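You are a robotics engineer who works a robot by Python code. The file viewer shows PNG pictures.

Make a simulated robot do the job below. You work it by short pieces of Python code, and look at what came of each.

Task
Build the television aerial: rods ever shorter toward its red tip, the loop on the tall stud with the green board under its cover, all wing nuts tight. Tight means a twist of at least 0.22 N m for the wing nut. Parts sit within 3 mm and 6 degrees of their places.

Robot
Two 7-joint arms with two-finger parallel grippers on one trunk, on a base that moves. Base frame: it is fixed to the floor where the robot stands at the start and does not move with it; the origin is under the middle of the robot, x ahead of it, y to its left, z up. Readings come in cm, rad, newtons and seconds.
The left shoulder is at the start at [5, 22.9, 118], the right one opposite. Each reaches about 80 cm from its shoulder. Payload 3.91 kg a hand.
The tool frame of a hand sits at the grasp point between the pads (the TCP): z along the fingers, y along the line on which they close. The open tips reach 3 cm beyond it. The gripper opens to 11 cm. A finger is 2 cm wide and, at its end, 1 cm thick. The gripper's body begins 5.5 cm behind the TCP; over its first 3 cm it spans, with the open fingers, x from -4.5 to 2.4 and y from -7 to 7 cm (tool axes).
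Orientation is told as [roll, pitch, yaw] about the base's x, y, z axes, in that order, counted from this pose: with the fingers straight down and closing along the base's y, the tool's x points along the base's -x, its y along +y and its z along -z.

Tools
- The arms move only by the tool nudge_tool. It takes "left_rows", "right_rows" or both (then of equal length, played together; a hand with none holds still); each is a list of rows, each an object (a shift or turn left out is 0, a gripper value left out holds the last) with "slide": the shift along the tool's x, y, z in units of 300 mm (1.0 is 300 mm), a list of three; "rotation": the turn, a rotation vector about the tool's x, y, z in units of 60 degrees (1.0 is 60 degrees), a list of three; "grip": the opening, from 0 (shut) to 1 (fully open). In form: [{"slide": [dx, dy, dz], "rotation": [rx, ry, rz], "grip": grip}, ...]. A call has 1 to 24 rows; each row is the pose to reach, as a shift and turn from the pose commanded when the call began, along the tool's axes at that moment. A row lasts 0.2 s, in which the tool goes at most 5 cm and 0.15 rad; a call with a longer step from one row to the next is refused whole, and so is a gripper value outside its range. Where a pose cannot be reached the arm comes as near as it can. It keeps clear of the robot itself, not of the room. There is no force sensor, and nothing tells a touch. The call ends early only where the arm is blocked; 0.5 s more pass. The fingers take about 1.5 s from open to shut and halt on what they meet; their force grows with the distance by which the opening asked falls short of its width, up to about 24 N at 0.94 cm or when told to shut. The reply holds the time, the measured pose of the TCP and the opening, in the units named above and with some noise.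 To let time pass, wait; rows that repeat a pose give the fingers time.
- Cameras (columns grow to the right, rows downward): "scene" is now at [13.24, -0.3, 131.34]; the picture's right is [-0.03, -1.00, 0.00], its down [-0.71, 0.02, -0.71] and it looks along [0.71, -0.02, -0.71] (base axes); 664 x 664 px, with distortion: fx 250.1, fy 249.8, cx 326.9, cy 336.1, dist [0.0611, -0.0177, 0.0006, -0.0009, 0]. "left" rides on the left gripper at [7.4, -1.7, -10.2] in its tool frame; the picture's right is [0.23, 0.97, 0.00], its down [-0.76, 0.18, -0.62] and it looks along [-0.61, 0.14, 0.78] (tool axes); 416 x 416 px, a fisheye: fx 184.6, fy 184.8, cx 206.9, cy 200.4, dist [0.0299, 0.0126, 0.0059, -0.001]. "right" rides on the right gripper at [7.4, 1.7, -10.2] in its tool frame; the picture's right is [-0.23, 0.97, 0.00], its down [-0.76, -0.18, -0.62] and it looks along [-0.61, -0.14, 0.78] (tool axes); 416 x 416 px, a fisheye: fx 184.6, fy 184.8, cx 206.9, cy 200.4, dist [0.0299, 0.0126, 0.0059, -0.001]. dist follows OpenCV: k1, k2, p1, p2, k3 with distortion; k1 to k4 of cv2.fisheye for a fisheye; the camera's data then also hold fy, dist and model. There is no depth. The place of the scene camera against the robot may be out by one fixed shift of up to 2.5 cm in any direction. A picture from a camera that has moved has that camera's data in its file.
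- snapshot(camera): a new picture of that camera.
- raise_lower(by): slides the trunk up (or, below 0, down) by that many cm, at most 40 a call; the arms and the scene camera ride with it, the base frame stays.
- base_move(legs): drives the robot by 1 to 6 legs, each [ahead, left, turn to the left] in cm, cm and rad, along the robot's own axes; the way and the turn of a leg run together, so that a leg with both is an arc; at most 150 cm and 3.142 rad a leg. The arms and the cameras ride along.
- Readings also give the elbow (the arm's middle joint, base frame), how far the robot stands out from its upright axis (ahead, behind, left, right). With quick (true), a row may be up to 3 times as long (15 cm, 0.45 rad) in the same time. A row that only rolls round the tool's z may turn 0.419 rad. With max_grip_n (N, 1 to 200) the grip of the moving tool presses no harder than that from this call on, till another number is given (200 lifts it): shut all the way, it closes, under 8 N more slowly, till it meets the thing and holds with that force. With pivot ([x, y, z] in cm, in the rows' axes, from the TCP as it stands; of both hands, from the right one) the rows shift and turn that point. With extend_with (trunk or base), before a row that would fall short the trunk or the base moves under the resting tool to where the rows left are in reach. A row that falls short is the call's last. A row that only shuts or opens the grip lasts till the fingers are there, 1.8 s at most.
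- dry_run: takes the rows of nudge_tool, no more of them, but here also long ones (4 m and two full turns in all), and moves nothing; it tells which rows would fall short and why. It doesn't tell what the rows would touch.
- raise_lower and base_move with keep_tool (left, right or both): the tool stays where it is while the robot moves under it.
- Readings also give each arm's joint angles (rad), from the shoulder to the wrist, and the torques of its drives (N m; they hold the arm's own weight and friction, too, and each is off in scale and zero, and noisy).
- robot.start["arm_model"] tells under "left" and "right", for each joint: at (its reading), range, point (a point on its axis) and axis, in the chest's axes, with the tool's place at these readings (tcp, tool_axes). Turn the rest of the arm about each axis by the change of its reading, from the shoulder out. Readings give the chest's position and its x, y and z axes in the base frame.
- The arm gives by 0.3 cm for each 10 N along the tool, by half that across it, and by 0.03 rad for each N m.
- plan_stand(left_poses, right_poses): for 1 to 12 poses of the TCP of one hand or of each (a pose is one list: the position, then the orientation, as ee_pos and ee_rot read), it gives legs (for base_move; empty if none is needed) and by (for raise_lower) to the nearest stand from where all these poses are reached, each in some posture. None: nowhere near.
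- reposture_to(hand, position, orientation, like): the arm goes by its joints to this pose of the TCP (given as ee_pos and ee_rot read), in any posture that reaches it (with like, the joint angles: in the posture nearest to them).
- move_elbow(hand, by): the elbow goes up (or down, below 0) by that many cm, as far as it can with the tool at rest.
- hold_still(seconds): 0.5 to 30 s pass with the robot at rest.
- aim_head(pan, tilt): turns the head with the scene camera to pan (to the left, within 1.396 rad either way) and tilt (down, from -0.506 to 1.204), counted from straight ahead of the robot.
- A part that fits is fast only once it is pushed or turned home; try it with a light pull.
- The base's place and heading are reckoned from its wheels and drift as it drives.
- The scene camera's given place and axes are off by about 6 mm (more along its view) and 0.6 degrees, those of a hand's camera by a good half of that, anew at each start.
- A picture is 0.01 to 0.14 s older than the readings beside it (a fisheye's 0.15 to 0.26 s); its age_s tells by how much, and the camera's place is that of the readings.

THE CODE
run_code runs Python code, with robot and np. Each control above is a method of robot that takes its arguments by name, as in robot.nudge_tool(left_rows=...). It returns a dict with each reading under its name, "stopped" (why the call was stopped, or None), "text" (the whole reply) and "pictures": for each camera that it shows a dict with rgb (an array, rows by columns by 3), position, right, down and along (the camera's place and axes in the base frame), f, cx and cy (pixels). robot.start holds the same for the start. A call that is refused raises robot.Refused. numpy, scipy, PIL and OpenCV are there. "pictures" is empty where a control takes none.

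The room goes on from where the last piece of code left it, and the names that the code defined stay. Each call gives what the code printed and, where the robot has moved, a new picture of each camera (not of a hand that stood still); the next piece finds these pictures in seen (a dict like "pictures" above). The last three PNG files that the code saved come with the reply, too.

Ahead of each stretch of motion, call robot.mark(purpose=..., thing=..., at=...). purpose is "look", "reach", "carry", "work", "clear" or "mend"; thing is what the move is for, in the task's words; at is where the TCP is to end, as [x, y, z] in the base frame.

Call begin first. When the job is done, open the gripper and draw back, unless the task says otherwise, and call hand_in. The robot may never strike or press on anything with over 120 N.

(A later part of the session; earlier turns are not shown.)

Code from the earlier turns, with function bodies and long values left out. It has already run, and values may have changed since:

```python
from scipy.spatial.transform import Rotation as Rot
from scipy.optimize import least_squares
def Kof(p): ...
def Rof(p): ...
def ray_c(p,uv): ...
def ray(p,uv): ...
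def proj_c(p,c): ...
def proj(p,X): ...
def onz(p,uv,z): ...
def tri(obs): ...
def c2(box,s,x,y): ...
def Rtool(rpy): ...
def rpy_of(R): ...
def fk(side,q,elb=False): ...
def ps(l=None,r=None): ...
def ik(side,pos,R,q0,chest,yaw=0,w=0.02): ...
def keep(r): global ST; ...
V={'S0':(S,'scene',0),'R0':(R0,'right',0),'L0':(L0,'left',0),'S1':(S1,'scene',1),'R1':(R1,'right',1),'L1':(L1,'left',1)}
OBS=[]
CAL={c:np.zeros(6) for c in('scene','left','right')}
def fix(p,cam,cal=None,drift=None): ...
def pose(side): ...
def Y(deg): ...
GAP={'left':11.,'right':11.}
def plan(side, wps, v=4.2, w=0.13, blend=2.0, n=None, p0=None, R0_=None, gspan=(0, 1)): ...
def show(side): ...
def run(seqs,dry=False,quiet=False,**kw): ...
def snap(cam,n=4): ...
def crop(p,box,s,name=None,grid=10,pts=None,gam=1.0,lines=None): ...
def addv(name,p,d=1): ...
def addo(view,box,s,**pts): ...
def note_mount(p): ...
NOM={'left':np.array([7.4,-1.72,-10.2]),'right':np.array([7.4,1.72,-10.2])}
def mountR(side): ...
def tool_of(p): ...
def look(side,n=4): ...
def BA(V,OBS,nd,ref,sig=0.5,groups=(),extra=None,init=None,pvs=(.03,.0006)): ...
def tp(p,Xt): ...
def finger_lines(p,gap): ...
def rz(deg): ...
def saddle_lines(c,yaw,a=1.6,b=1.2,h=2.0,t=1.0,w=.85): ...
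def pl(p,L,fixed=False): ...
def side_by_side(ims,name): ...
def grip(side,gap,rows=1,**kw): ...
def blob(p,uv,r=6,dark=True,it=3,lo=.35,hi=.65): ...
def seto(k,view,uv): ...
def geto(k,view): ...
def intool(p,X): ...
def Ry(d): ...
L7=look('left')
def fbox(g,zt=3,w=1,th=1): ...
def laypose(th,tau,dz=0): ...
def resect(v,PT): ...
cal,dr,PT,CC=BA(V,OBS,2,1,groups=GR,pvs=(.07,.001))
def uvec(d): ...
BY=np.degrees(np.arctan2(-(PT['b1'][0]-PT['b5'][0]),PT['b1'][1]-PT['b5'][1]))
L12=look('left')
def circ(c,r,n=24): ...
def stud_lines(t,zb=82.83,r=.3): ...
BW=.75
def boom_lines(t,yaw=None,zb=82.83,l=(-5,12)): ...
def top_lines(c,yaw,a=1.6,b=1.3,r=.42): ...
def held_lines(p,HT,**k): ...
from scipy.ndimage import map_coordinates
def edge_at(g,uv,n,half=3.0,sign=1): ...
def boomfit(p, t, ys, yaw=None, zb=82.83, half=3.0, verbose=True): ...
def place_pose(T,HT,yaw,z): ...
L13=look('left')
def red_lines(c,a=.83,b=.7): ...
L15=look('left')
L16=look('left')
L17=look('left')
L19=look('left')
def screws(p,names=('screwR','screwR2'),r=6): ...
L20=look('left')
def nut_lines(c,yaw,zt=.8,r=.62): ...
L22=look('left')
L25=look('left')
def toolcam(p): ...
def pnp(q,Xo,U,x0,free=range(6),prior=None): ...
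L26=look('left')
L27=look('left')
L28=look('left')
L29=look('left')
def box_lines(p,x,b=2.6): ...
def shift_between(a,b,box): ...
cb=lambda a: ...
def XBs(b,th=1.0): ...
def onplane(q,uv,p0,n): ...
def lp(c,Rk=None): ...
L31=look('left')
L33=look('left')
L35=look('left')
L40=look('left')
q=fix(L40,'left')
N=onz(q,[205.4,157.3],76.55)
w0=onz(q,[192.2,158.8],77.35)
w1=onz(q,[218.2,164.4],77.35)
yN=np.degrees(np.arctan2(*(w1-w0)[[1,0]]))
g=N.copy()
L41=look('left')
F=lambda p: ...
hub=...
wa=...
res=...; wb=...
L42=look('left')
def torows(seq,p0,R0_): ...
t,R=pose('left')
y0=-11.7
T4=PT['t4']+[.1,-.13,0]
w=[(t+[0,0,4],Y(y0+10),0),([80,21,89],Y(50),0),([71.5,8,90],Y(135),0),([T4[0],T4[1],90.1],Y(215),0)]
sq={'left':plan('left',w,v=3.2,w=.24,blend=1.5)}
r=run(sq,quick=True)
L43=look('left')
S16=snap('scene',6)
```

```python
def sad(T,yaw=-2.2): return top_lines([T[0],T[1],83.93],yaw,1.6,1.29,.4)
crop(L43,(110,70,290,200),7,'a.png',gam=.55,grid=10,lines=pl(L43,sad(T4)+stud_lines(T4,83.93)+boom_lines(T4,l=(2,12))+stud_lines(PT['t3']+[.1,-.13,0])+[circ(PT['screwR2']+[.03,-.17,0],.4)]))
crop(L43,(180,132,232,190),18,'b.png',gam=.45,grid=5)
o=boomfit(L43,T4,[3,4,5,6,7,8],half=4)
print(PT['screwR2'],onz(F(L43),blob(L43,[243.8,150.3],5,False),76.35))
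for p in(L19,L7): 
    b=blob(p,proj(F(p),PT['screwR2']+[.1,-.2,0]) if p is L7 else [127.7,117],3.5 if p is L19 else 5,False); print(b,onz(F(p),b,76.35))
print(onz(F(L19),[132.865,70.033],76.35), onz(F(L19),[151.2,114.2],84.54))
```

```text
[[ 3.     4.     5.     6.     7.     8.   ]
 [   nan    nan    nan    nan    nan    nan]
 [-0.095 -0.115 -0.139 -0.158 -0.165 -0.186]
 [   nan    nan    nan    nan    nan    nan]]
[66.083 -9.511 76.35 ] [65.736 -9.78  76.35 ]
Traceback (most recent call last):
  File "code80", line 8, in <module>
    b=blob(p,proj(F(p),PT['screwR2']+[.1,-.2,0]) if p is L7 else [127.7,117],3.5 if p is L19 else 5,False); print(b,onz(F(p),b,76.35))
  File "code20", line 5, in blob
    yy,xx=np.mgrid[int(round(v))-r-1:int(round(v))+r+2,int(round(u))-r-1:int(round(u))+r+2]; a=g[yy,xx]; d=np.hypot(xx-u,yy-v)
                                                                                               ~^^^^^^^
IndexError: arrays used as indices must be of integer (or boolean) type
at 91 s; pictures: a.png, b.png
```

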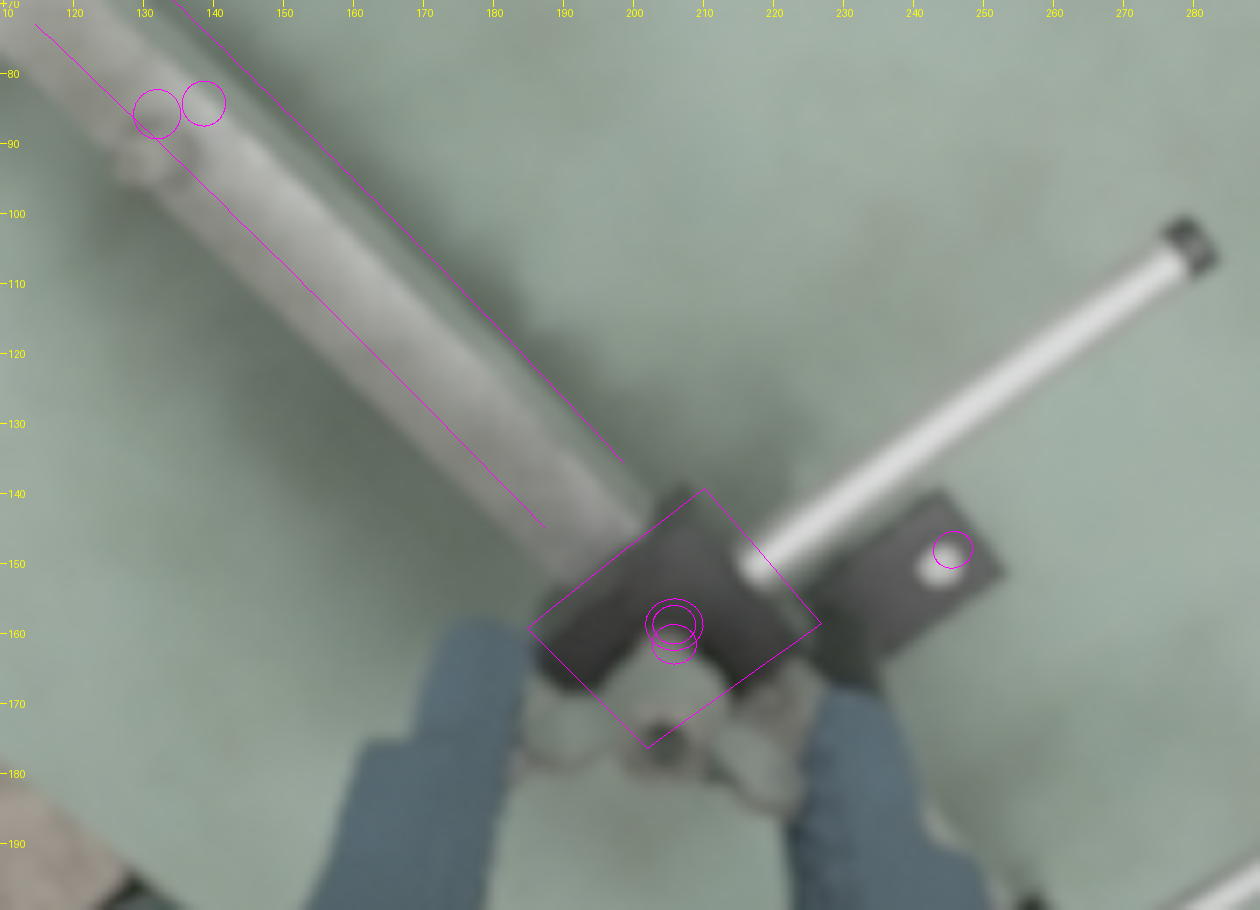

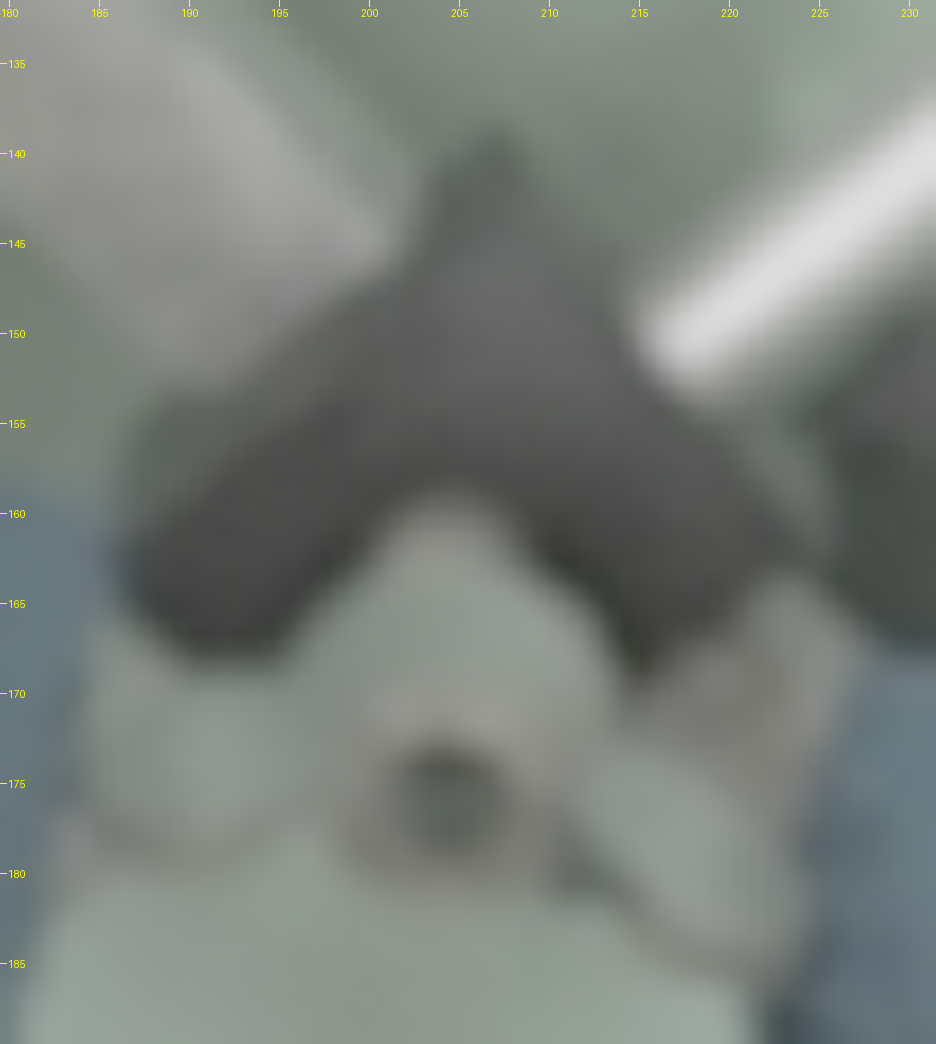

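```python
allp=np.array([PT[k] for k in('cover','Bh','B0','B1','n5','n6','A0','A1','Ah','red','screwR2','t3','b3','t2','n4')])
crop(L43,(235,35,416,245),6,'a.png',gam=.7,pts=proj(F(L43),allp))
crop(L43,(40,0,190,140),7,'b.png',gam=.6,pts=proj(F(L43),allp))
crop(L20,(0,0,200,235),5,'c.png',gam=.7,pts=proj(F(L20),allp))
```

```text
at 91 s; pictures: a.png, b.png, c.png
```

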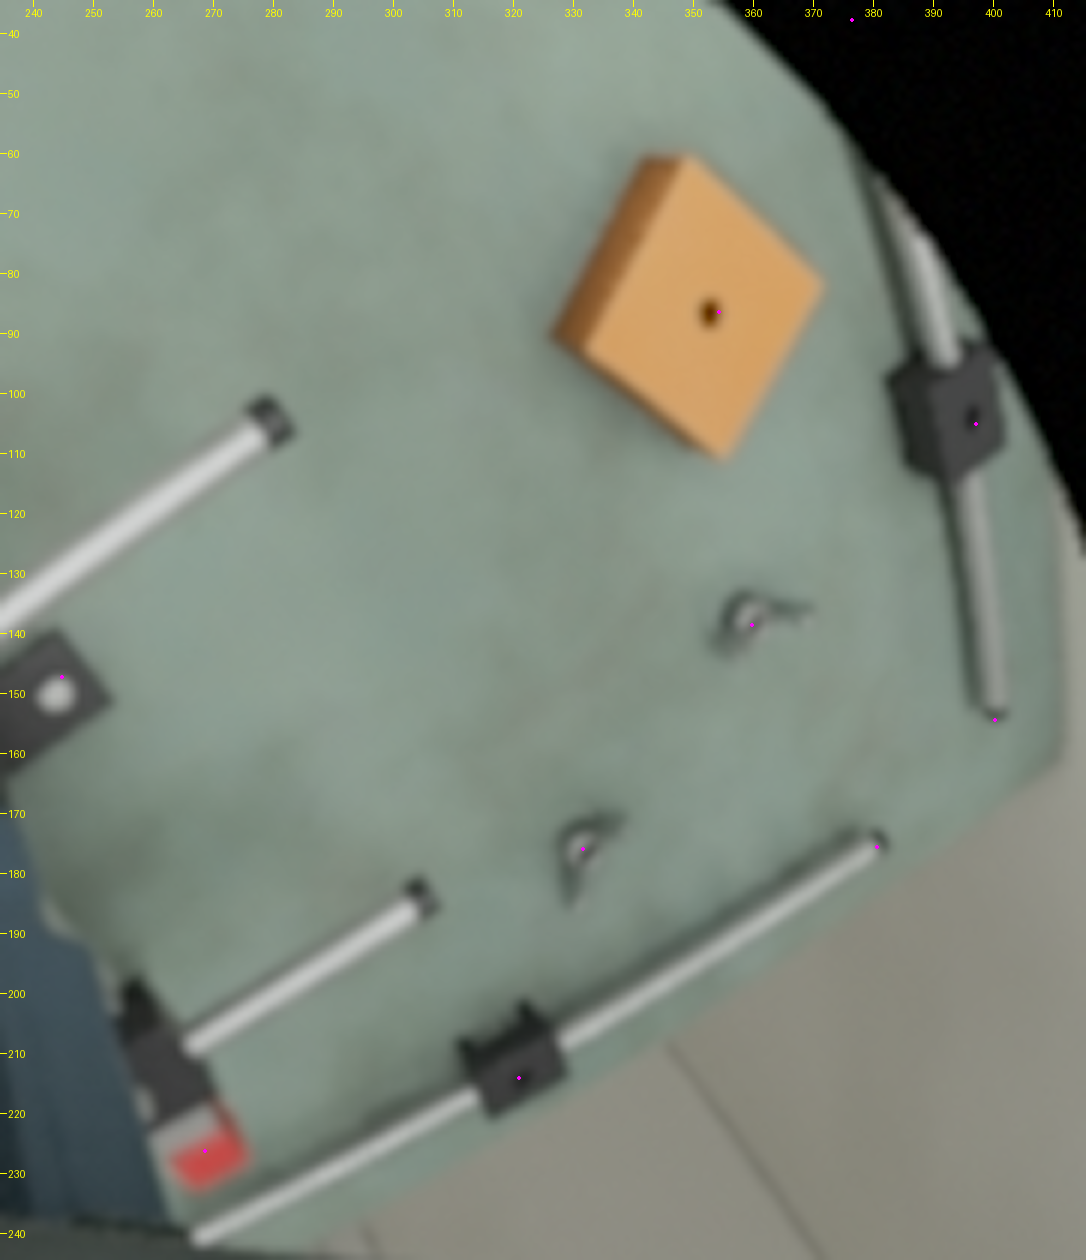

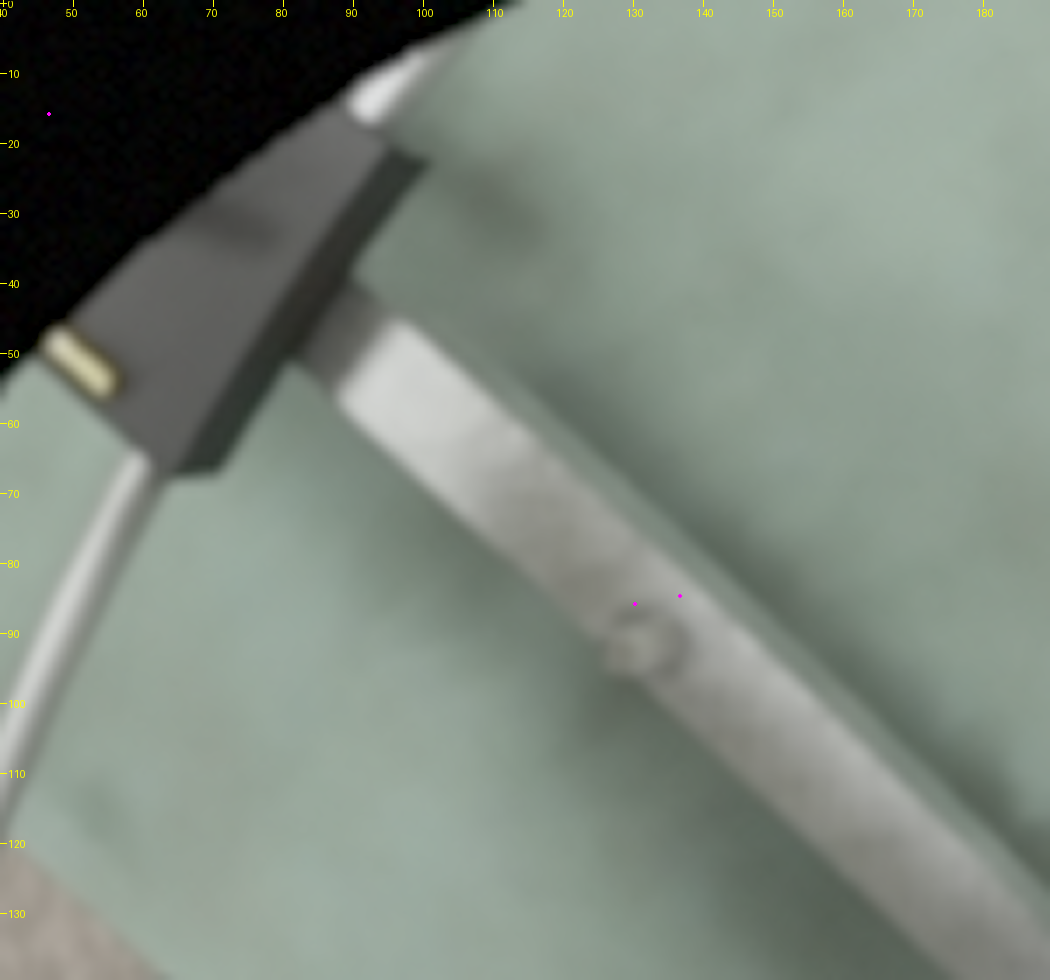

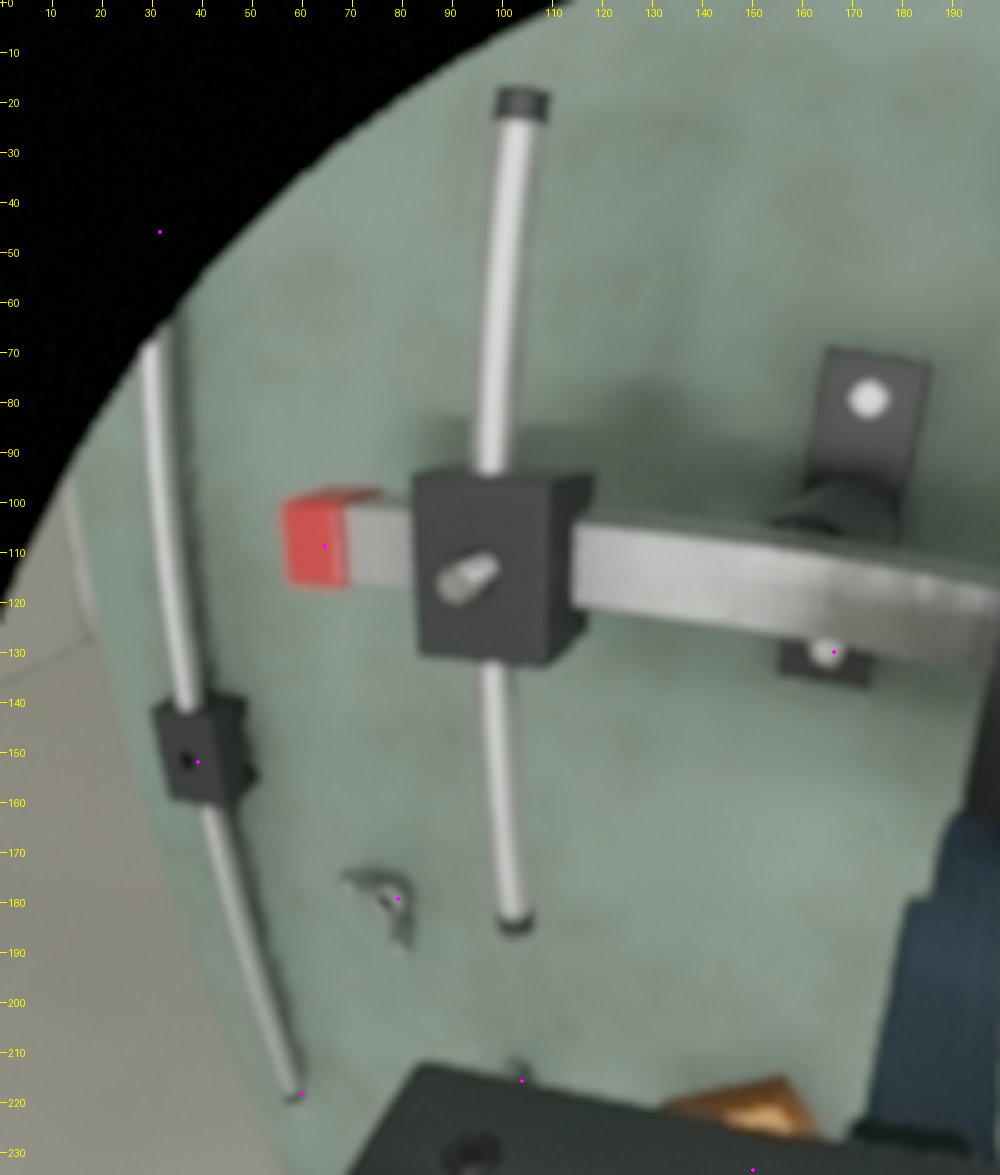

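```python
def addp(view,**pts):
    for k,uv in pts.items(): seto(k,view,uv)
for n,p in dict(L12=L12,L13=L13,L15=L15).items(): addv(n,p,1)
for n,p in dict(L16=L16,L17=L17,L19=L19,L20=L20,L22=L22,L25=L25,L26=L26,L27=L27,L28=L28,L29=L29,L31=L31,L33=L33,L35=L35,L40=L40,L41=L41,L43=L43).items(): addv(n,p,2)
addo('L43',(235,35),6,cover=(709,313),Bh=(973,418),B1=(997,713),A1=(879,840),Ah=(521,1078),n6=(751,617),n5=(579,849),screwR2=(56,694),red=(205,1163),Cfar=(421,898),footR2=(57,628),footR3=(114,699))
addo('L43',(40,0),7,t3=(626,657),b3=(668,648))
addo('L20',(0,0),5,screwR=(868,398),red=(315,544),t5=(452,588),Ah=(187,761),A1=(292,1096),n5=(385,902),Cfar=(515,925),footR0=(932,364),footR1=(826,346),footR3=(777,675),footR2=(871,690))
addo('L7',(25,5),4.5,footR3=(804,467),footR2=(828,527))
addp('L19',screwR=(132.865,70.033),t4=(151.2,114.2),b4=(156,110),t3=(261.1,140),screwR2=(127.7,117))
addp('L12',t5=(148.5,115.8),b5=(153.5,111.5),t4=(262.7,141),b4=(258,135),screwR=blob(L12,[213,85.4],6,False),red=(111.7,105.7))
addp('L13',t4=(320.7,169),b4=(312.6,160.2),screwR=blob(L13,[261,102],6,False),red=(164.2,121))
addp('L26',screwL=(280.11,100.27),screwL2=(264.39,139.92),t2=(144.4,109),b2=(154.8,102.2),b3=(70.9,93.6),t3=(60.4,97))
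for v,o in (('L27',((107.2,100.3),(97.9,104.7),(304.5,143.6),(312.5,151.5))),('L28',((105,98.3),(95,104.3),(310.6,143),(318.8,151.5))),('L29',((98.3,97.2),(88.8,107.3),(306.8,136),(314.5,147)))): addp(v,b3=o[0],t3=o[1],b1=o[2],t1=o[3])
addp('L27',screwL=(319.08,115.96),screwL2=(300.63,153.41)); addp('L28',screwL=(325.7,111.4))
addo('L35',(60,20),4.5,t2=(459,182),b2=(494,191),screwL=(1057,247),screwL2=(987,432),footL0=(1098,232),footL1=(1026,202),footL2=(939,446),footL3=(1008,470))
addo('L16',(10,0),4.5,screwL2=(567,119),footL2=(520,158),footL3=(616,164),n1=(833,27),n2=(485,705),D0=(1010,373),D1=(848,938),looph=(333,864),cornerL=(1198,368))
addo('L15',(10,120),6,n2=(646,212),looph=(442,431),D1=(1134,528))
addp('L40',n2=(205.4,157.3),w2a=(192.2,158.8),w2b=(218.2,164.4)); addp('L41',n2=(207.6,175.1),w2a=(192.3,178),w2b=(223,184.4)); addp('L33',n2=(308.7,168.8),w2a=(302,168),w2b=(321.2,179.2)); addp('L31',n2=(292.3,181.8),w2a=(284.7,186.7),w2b=(302.2,192.7))
addo('L17',(0,130),8,n2=(513,184),w2a=(388,199),w2b=(563,260),looph=(255,611)); addo('L25',(160,60),5.5,n2=(537,718),w2a=(584,695)); addo('L22',(140,0),5,looph=(358,589),w2a=(614,868))
OBS[:]=[o for o in OBS if not(o[0]=='n2' and o[1] in('S0','R1','L1','L6'))]
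GR=[['b1','b2','b3','b4','b5','boomE0','boomE1'],['t1','t3','t4','t5'],['screwL','screwR','screwL2','screwR2'],['footL0','footL1','footL2','footL3','footR0','footR1','footR2','footR3'],['A0','A1','B0','B1','C0','C1','D0','D1'],['Cc0','Cc1','Cc2','Cc3','Ch','Ah','Bh','Eh','E0','E1','E2','E3'],['n1','n2'],['w2a','w2b','n1w0','n1w1'],['cornerL','cornerFR']]
CAL_old={k:v.copy() for k,v in CAL.items()}; PT_old=dict(PT)
cal,dr,PTn,CCn=BA(V,OBS,3,1,groups=GR,pvs=(.09,.002)); print(cal,dr)
for v in V:
    a=fix(V[v][0],V[v][1],cal,drift=dr[V[v][2]]); print(v,CCn[v]['position']-a['position'],Rot.from_matrix(Rof(CCn[v])@Rof(a).T).as_rotvec())
for k in('t1','t2','t3','t4','t5','b3','n2','w2a','looph','Eh','cover','board','Bh','Ah'): print(k,PTn[k],PTn[k]-PT.get(k,PTn[k]))
```

```text
rms 0.2660857576699336 [('t5', 'L1', array([-1.2,  0.3])), ('b3', 'L43', array([ 0. , -1.1]))]
sd cal [0.13  0.159 0.131 0.002 0.002 0.002 0.047 0.086 0.104 0.002 0.001 0.001 0.111 0.122 0.142 0.002 0.002 0.002]
{'scene': array([ 1.199, -1.44 ,  1.013, -0.001, -0.003,  0.003]), 'left': array([ 0.218, -0.212, -0.402, -0.005,  0.004,  0.002]), 'right': array([-0.311,  0.006, -0.718, -0.002, -0.001,  0.005])} [[ 0.388  0.164 -0.   ]
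 [-0.    -0.    -0.   ]
 [-0.045  0.101  0.001]]
S0 [ 0.01  -0.011  0.007] [-0.     0.    -0.001]
R0 [ 0.015 -0.012  0.053] [ 0.    -0.001  0.   ]
L0 [-0.02   0.025  0.048] [-0. -0. -0.]
S1 [ 0.008  0.019 -0.012] [-0.  0.  0.]
R1 [ 0.032 -0.013  0.014] [ 0.002 -0.001 -0.002]
L1 [ 0.019  0.071 -0.012] [-0.    -0.001  0.001]
S2 [-0.019 -0.013  0.009] [0.001 0.    0.   ]
L2 [-0.09  -0.017  0.103] [ 0.    -0.     0.001]
R2 [-0.089 -0.011 -0.038] [-0.002  0.002  0.   ]
L3 [ 0.05  -0.012  0.117] [ 0.    -0.    -0.001]
L4 [-0.062 -0.037 -0.041] [-0.  0. -0.]
L9 [ 0.042  0.022 -0.026] [ 0. -0. -0.]
S7 [ 0.009 -0.    -0.003] [ 0. -0.  0.]
L7 [-0.026  0.058 -0.037] [ 0.001 -0.     0.001]
L6 [ 0.058 -0.023  0.041] [ 0.    -0.001 -0.001]
R3 [0. 0. 0.] [0. 0. 0.]
L12 [ 0.071 -0.001 -0.01 ] [-0.    -0.001  0.   ]
L13 [-0.028 -0.011 -0.049] [-0.     0.001 -0.   ]
L15 [ 0.007 -0.032 -0.038] [-0.  0. -0.]
L16 [-0.07  -0.052  0.027] [-0.     0.001  0.001]
L17 [-0.128  0.068 -0.102] [0.001 0.001 0.   ]
L19 [-0.099 -0.037 -0.048] [-0.     0.001  0.   ]
L20 [ 0.051 -0.093 -0.126] [0.001 0.001 0.002]
L22 [-0.092 -0.064 -0.033] [-0.001  0.001  0.   ]
L25 [ 0.01  -0.046 -0.04 ] [-0.001 -0.     0.   ]
L26 [ 0.146  0.097 -0.018] [-0.    -0.001  0.003]
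L27 [-0.021 -0.004  0.103] [ 0.  0. -0.]
L28 [ 0.016 -0.011  0.017] [-0. -0.  0.]
L29 [-0.112  0.013 -0.002] [ 0.001  0.001 -0.001]
L31 [0.025 0.003 0.049] [ 0. -0. -0.]
L33 [0.001 0.039 0.035] [ 0. -0.  0.]
L35 [ 0.089 -0.007 -0.038] [-0.    -0.     0.001]
L40 [ 0.063 -0.016  0.01 ] [-0.    -0.001 -0.   ]
L41 [0.046 0.001 0.037] [ 0. -0. -0.]
L43 [ 0.06   0.112 -0.02 ] [-0.003 -0.002 -0.017]
t1 [63.976 24.031 84.686] [-0.181  0.077  0.14 ]
t2 [63.681 14.546 86.247] [-0.254  0.028  0.243]
t3 [63.337  5.113 84.687] [-0.212  0.053  0.145]
t4 [62.968 -4.366 84.687] [-0.183  0.07   0.143]
t5 [ 62.618 -14.342  84.682] [-0.182  0.06   0.141]
b3 [63.296  5.137 82.98 ] [-0.205  0.07   0.149]
n2 [83.474 26.85  76.584] [0.017 0.141 0.238]
w2a [83.25  25.639 77.426] [0. 0. 0.]
looph [89.904 20.532 77.736] [0.009 0.011 0.054]
Eh [73.433  0.139 77.784] [-0.168 -0.018  0.132]
cover [ 83.929 -11.045  77.561] [-0.112  0.024  0.078]
board [ 50.711 -24.558  76.126] [-0.241  0.043  0.116]
Bh [ 90.951 -17.946  77.783] [-0.083  0.011  0.132]
Ah [ 70.284 -29.315  77.785] [-0.208 -0.01   0.131]
at 91 s; pictures: none, as the robot has not moved
```

```python
CAL.update(cal); PT=PTn; CC=CCn; ZB=82.98; ZS=84.687; ZT=75.9
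def stud_lines(t,zb=ZB,r=.3): return [circ(t,r),circ([t[0],t[1],zb],r)]
def boom_lines(t,yaw=None,zb=ZB,l=(-5,12)):
    yaw=BY if yaw is None else yaw; c=np.array([t[0],t[1],zb])
    return [c+np.array([[s*BW,y,0] for y in np.linspace(*l,10)])@rz(yaw).T for s in(-1,1)]
def sad(T,yaw=-2.2): return top_lines([T[0],T[1],84.08],yaw,1.6,1.29,.4)
boomfit.__defaults__=(None,ZB,3.0,True)
BY=np.degrees(np.arctan2(-(PT['t1'][0]-PT['t5'][0]),PT['t1'][1]-PT['t5'][1])); print(BY)
def pin(q,uv,X):
    # shift the camera so that pixel uv meets the point X
    o=dict(q); d=ray(q,uv); v=np.array(X)-q['position']; o['position']=q['position']+(v-d*(v@d)); return o
qh=CC['L43']; crop(L43,(180,132,232,190),18,'a.png',gam=.45,grid=5,lines=pl(qh,sad(PT['t4'])+stud_lines(PT['t4'],84.08),True))
qs=pin(F(S16),[271.5,388.3],PT['t4']); print('scene shift',qs['position']-F(S16)['position'])
X,res=tri([(qh,[204.5,175.8]),(qs,[267.4,378.0])]); print(X,X-PT['t4'],res)
def tool_from(q,side):
    # tool pose implied by a corrected camera
    c=CAL[side]; R=Rof(q)@Rot.from_rotvec(c[3:]).as_matrix().T; pos=q['position']-R@c[:3]; Rt=R@mountR(side).T; return pos-Rt@NOM[side],Rt
t,R=tool_from(qh,'left'); print(t,np.degrees(rpy_of(R)),'nut in tool',(X-t)@R)
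qt=toolcam(L43); print([onz(qt,[204.5,175.8],z) for z in(2.2,2.3,2.45)])
```

```text
-2.026803264036904
scene shift [0.457 0.531 0.306]
[63.372 -4.148 87.361] [0.405 0.218 2.674] [[0.6, 0.3], [-0.2, 0.2]]
[63.199 -4.136 89.979] [   0.149    0.35  -146.06 ] nut in tool [0.122 0.1   2.619]
[array([ 0.392, -0.004,  2.2  ]), array([0.332, 0.009, 2.3  ]), array([0.243, 0.028, 2.45 ])]
at 91 s; pictures: a.png
```

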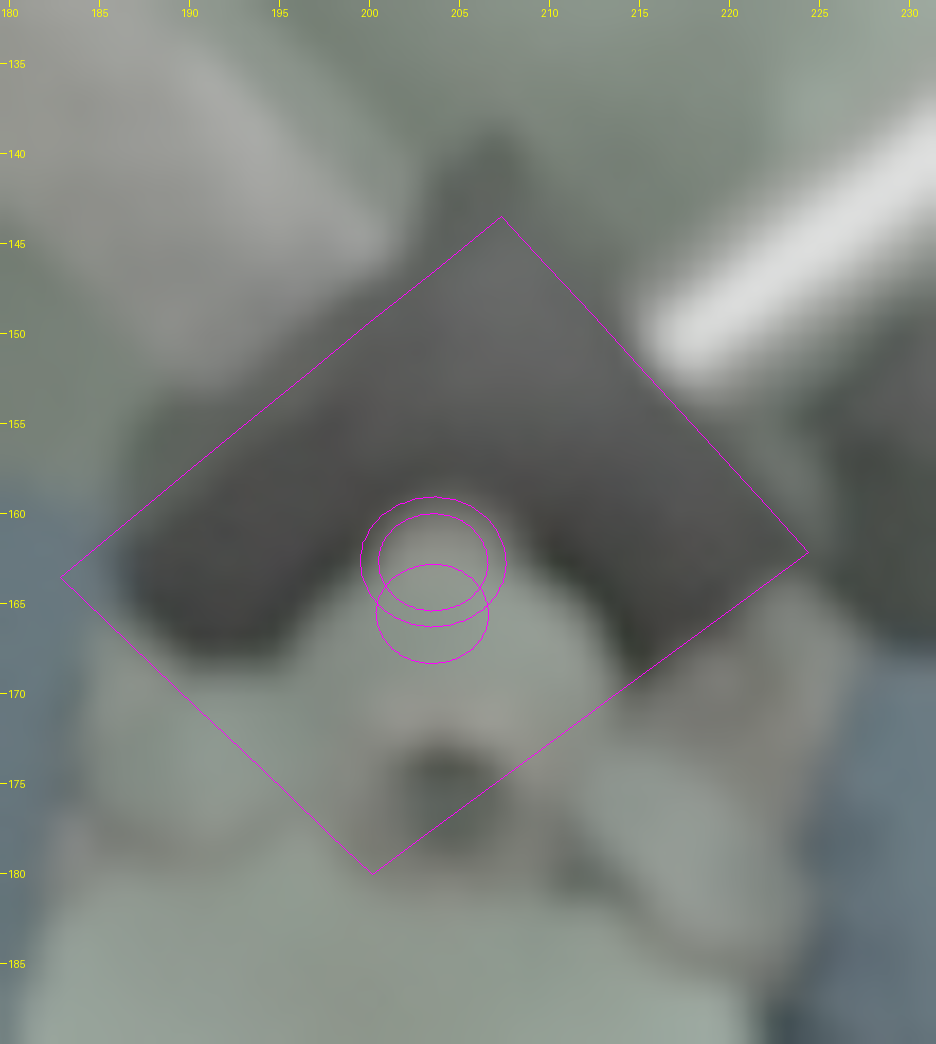

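```python
qh=pin(CC['L43'],[204.4,162.2],[PT['t4'][0],PT['t4'][1],84.08])
X,res=tri([(qh,[204.5,175.8]),(qs,[267.4,378.0])]); d=X-PT['t4']; print(d,res)
def rel(side,d,Rw=np.eye(3),fr=(.15,.5,.85,1),gap=None,**kw):
    t,R=pose(side); g=GAP[side] if gap is None else gap; rv=Rot.from_matrix(Rw).as_rotvec()
    return run({side:[(t+np.array(d)*s,Rot.from_rotvec(rv*s).as_matrix()@R,g) for s in fr]},**kw)
r=rel('left',[-d[0],-d[1],1.2-d[2]])
L44=look('left'); S17=snap('scene',6)
crop(L44,(175,135,240,205),15,'a.png',gam=.55,grid=5)
crop(S17,(252,365,292,410),22,'b.png',gam=.7,grid=5)
print(shift_between(S16,S17,(272,398,295,445)),shift_between(S16,S17,(312,362,352,392)))
```

```text
[0.336 0.238 2.75 ] [[0.7, 0.5], [-0.3, 0.3]]
left [62.83, -4.85, 88.45] [   0.17    0.4  -145.24] gap 3.27 q [1.443, 0.534, -1.478, 1.908, -1.669, 1.635, 2.363] tq [11.18, 0.1, 5.68, 0.19, -0.01, -0.03, 0.18] elb [66.53, 25.2, 106.0]
t 92.3 rows 4 chest [22.32, 3.44, 109.1]
left tool from cam [62.976 -4.746 88.479] [   0.112    0.268 -145.299]
(array([-0.004,  0.091], dtype=float32), 0.9889428477569807) (array([-0.018, -0.01 ], dtype=float32), 0.9973660520042952)
at 92 s; pictures: scene, left, a.png, b.png
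```

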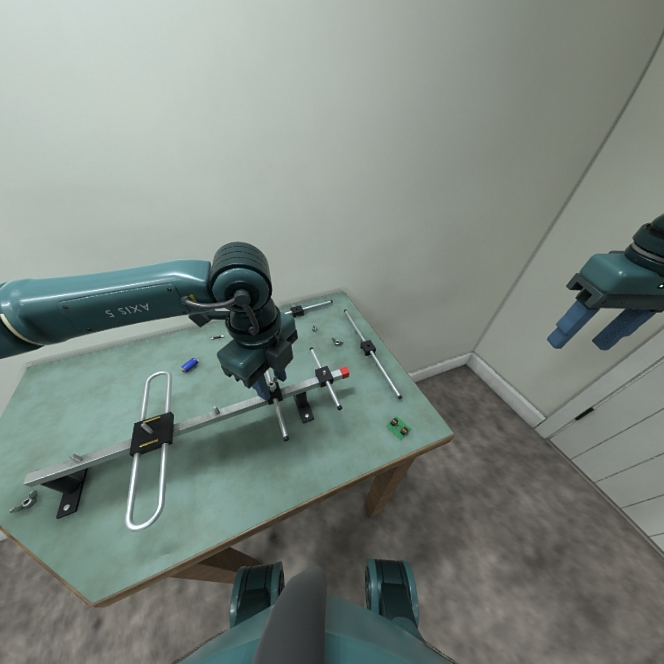

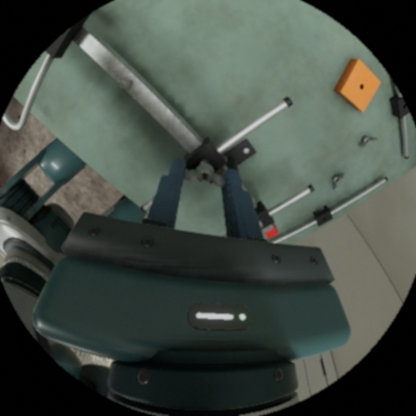

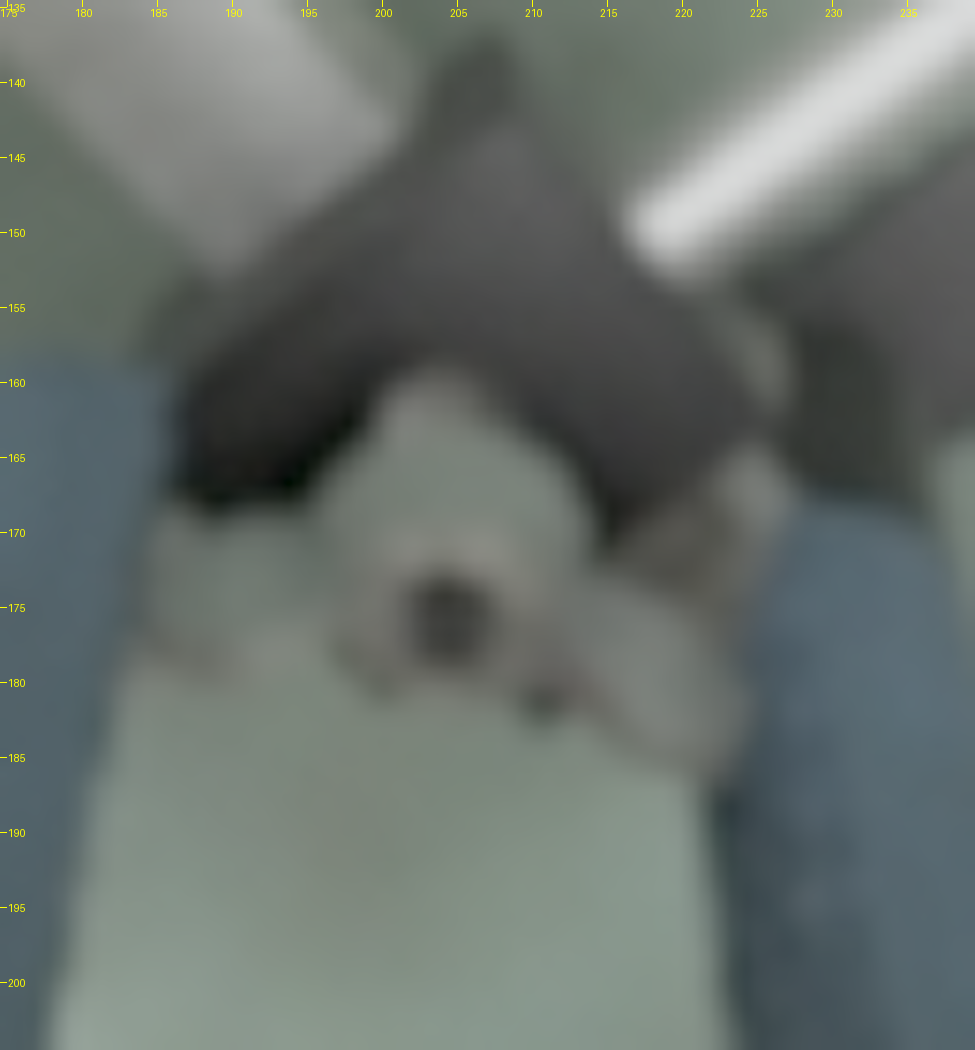

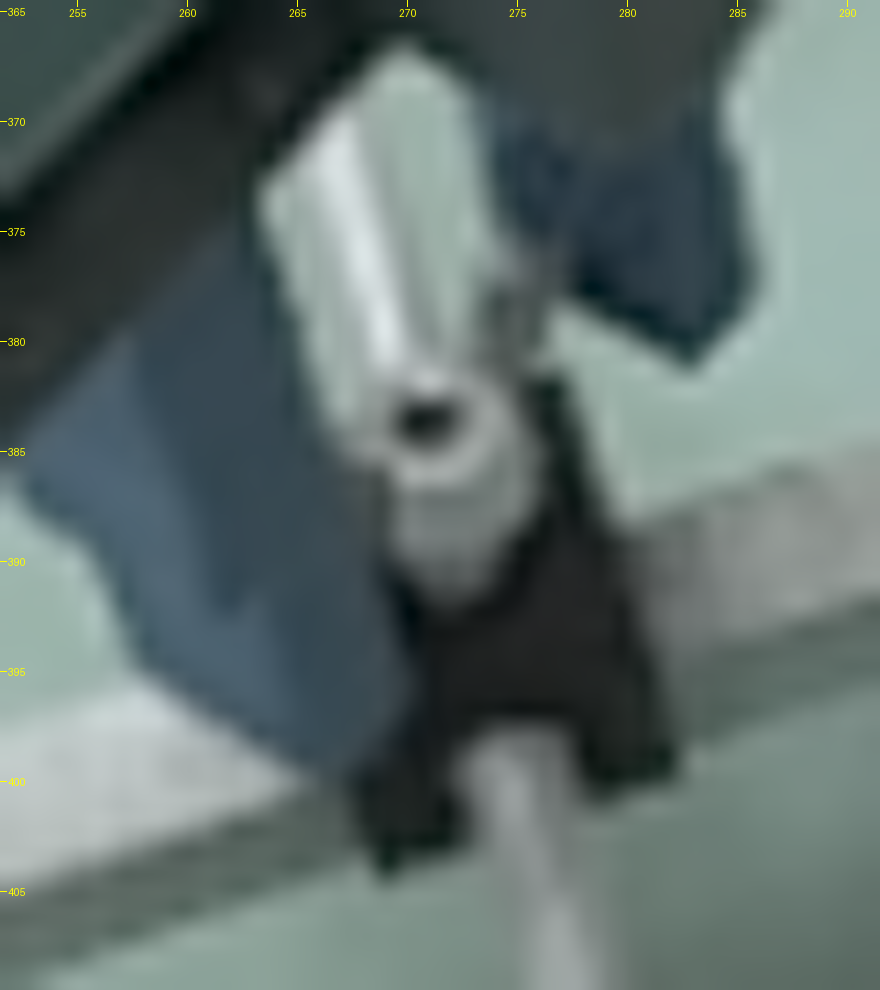

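```python
qh=pin(F(L44),[203.6,162.3],[PT['t4'][0],PT['t4'][1],84.08]); qs=pin(F(S17),[271.5,388.33],PT['t4'])
X,res=tri([(qh,[204.4,175.8]),(qs,[270.9,383.6])]); d=X-PT['t4']; print(d,res)
t,R=tool_from(qh,'left'); print(t,(X-t)@R,tool_of(L44)[0])
print('on hand ray, by height',[onz(qh,[204.4,175.8],PT['t4'][2]+h)[:2]-PT['t4'][:2] for h in(1,1.2,1.4)])
print('on scene ray, by height',[onz(qs,[270.9,383.6],PT['t4'][2]+h)[:2]-PT['t4'][:2] for h in(1,1.2,1.4)])
```

```text
[-0.052 -0.141  1.492] [[-0.3, -0.2], [0.1, -0.1]]
[62.675 -4.689 88.563] [ 0.29  -0.016  2.385] [62.976 -4.746 88.479]
on hand ray, by height [array([-0.247, -0.386]), array([-0.165, -0.299]), array([-0.083, -0.211])]
on scene ray, by height [array([ 0.293, -0.132]), array([ 0.147, -0.125]), array([ 0.001, -0.119])]
at 92 s; pictures: none, as the robot has not moved
```

```python
def track(pa,qa,pb,qb,X,rad=1.0,n=21):
    # match a level patch round X from picture a into picture b; gives its pixel in b and the score
    s=np.linspace(-rad,rad,n); G=np.stack(np.meshgrid(s,s),-1).reshape(-1,2); P=np.array(X)+np.c_[G,np.zeros(len(G))]
    ga=pa['rgb'].mean(2);gb=pb['rgb'].mean(2); Ua=proj(qa,P);Ub=proj(qb,P); A=map_coordinates(ga,Ua.T[::-1],order=1);A=(A-A.mean())/A.std()
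    def sc(d):
        B=map_coordinates(gb,(Ub+d).T[::-1],order=1); return (A*(B-B.mean())).mean()/(B.std()+1e-6)
    best=max(((sc(np.array([i,j])),i,j) for i in np.arange(-8,8.1,1) for j in np.arange(-8,8.1,1)))
    from scipy.optimize import minimize
    m=minimize(lambda d:-sc(d),best[1:],method='Nelder-Mead',options=dict(xatol=.02,initial_simplex=np.array(best[1:])+np.array([[0,0],[.5,0],[0,.5]])))
    return proj(qb,X)+m.x,-m.fun
def resect_pts(q,X,U,sp=.4,sr=.01):
    R=Rof(q);X=np.array(X);U=np.array(U)
    def f(x): return np.r_[((proj_c(q,(X-q['position']-x[:3])@(Rot.from_rotvec(x[3:]).as_matrix()@R))-U)/.3).ravel(),x[:3]/sp,x[3:]/sr]
    s=least_squares(f,np.zeros(6),loss='soft_l1'); o=dict(q); o['position']=q['position']+s.x[:3]; o['right'],o['down'],o['along']=(Rot.from_rotvec(s.x[3:]).as_matrix()@R).T
    print('resect',s.x,'res',(s.fun[:-6]*.3).round(1)); return o
qa=CC['L43']; qb=F(L44)
pts=[(PT['screwR2'],.7),(onz(qa,[279.5,104.8],83.6),.8),(PT['Cfar'],.8),(PT['cover'],1),(PT['red']+[0,0,.1],1),(onz(qa,[216.5,151.3],83.9),.5),(onz(qa,[63,67],84.0),.8),(PT['Ah'],2),(PT['n5'],1.2),(onz(qa,[224.3,162.3],84.08),.4)]
Xs=[];Us=[]
for X_,rad in pts:
    u_,s_=track(L43,qa,L44,qb,X_,rad); print(proj(qa,X_),u_,round(s_,2))
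    if s_>.85: Xs.append(X_);Us.append(u_)
q44=resect_pts(qb,Xs,Us); print('moved',q44['position']-qa['position'])
for nm,q_,uh,us in(('43',qa,[204.5,175.8],[267.4,378.0]),('44',q44,[204.4,175.8],[270.9,383.6])):
    X,res=tri([(q_,uh),(qs,us)]); t,R=tool_from(q_,'left'); print(nm,X-PT['t4'],res,(X-t)@R)
crop(L44,(175,135,240,205),15,'a.png',gam=.55,grid=5,lines=pl(q44,sad(PT['t4'])+stud_lines(PT['t4'],84.08),True))
```

```text
[243.978 150.239] [245.913 150.166] 1.0
[279.5 104.8] [287.576 101.262] 1.0
[304.701 184.192] [310.566 187.825] 1.0
[352.768  86.842] [361.244  86.389] 1.0
[268.94  228.234] [270.721 232.656] 0.94
[216.5 151.3] [217.533 150.596] 1.0
[63. 67.] [52.139 56.655] 0.99
[321.279 214.327] [323.657 218.542] 0.99
[331.499 176.187] [335.676 179.32 ] 0.98
[224.3 162.3] [225.613 163.086] 0.99
resect [-0.261  0.12   0.055 -0.001  0.     0.006] res [ 0.   0.  -0.1  0.2 -0.1  0.   0.1 -0.  -0.1  0.5 -0.   0.  -0.  -0.1  0.2 -0.2  0.  -0.1  0.2 -0.2]
moved [-0.543 -0.414 -1.455]
43 [0.407 0.219 2.678] [[0.6, 0.3], [-0.2, 0.2]] [0.123 0.101 2.615]
44 [ 0.001 -0.146  1.421] [[-0.3, -0.2], [0.1, -0.1]] [ 0.262 -0.012  2.434]
at 92 s; pictures: a.png
```

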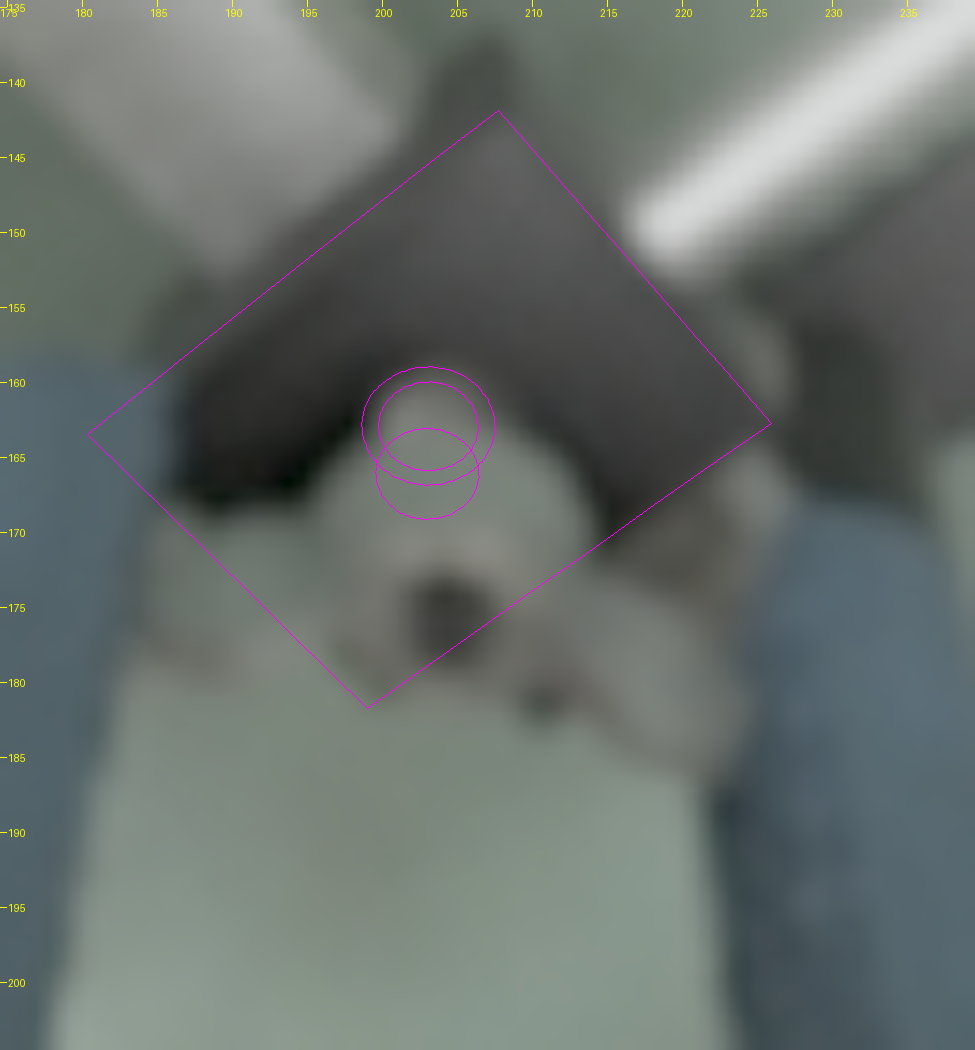

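```python
t,R=pose('left'); d=np.array([.02,.13,0])
r=run({'left':[(t+d+[0,0,dz],R,0) for dz in(-.1,-.3,-.55,-.75,-.88)]})
L45=look('left'); S18=snap('scene',6)
def reg(pa,qa,pb,pts,thr=.85):
    qb=F(pb);Xs=[];Us=[]
    for X_,rad in pts:
        U=proj(qb,X_)
        if np.hypot(U[0]-207,U[1]-207)>208 or U.min()<8 or U.max()>407: continue
        u_,s_=track(pa,qa,pb,qb,X_,rad)
        if s_>thr: Xs.append(X_);Us.append(u_)
    return resect_pts(qb,Xs,Us)
q45=reg(L44,q44,L45,pts); print('moved',q45['position']-q44['position'])
side_by_side([crop(L44,(180,145,230,195),13,gam=.55,grid=5),crop(L45,(180,145,230,195),13,gam=.55,grid=5)],'a.png')
crop(S18,(252,365,292,410),22,'b.png',gam=.7,grid=5)
t,R=tool_from(q45,'left'); print(t+R@[.27,-.01,2.42]-PT['t4'])
```

```text
left [63.07, -4.54, 87.62] [   0.06    0.4  -145.36] gap 3.27 q [1.429, 0.539, -1.487, 1.908, -1.684, 1.625, 2.358] tq [9.61, 1.04, 4.55, 0.35, -0.19, -0.12, 0.28] elb [66.39, 25.27, 105.37]
t 93.7 rows 5 chest [22.29, 3.45, 109.11]
left tool from cam [62.937 -4.547 87.718] [   0.007    0.175 -145.445]
resect [-0.19   0.064  0.028  0.    -0.001  0.008] res [-0.  -0.  -0.1 -0.   0.  -0.1  0.1 -0.   0.   0.1  0.   0.  -0.   0. ]
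moved [ 0.071  0.123 -0.798]
[0.059 0.013 0.631]
at 94 s; pictures: scene, left, a.png, b.png
```

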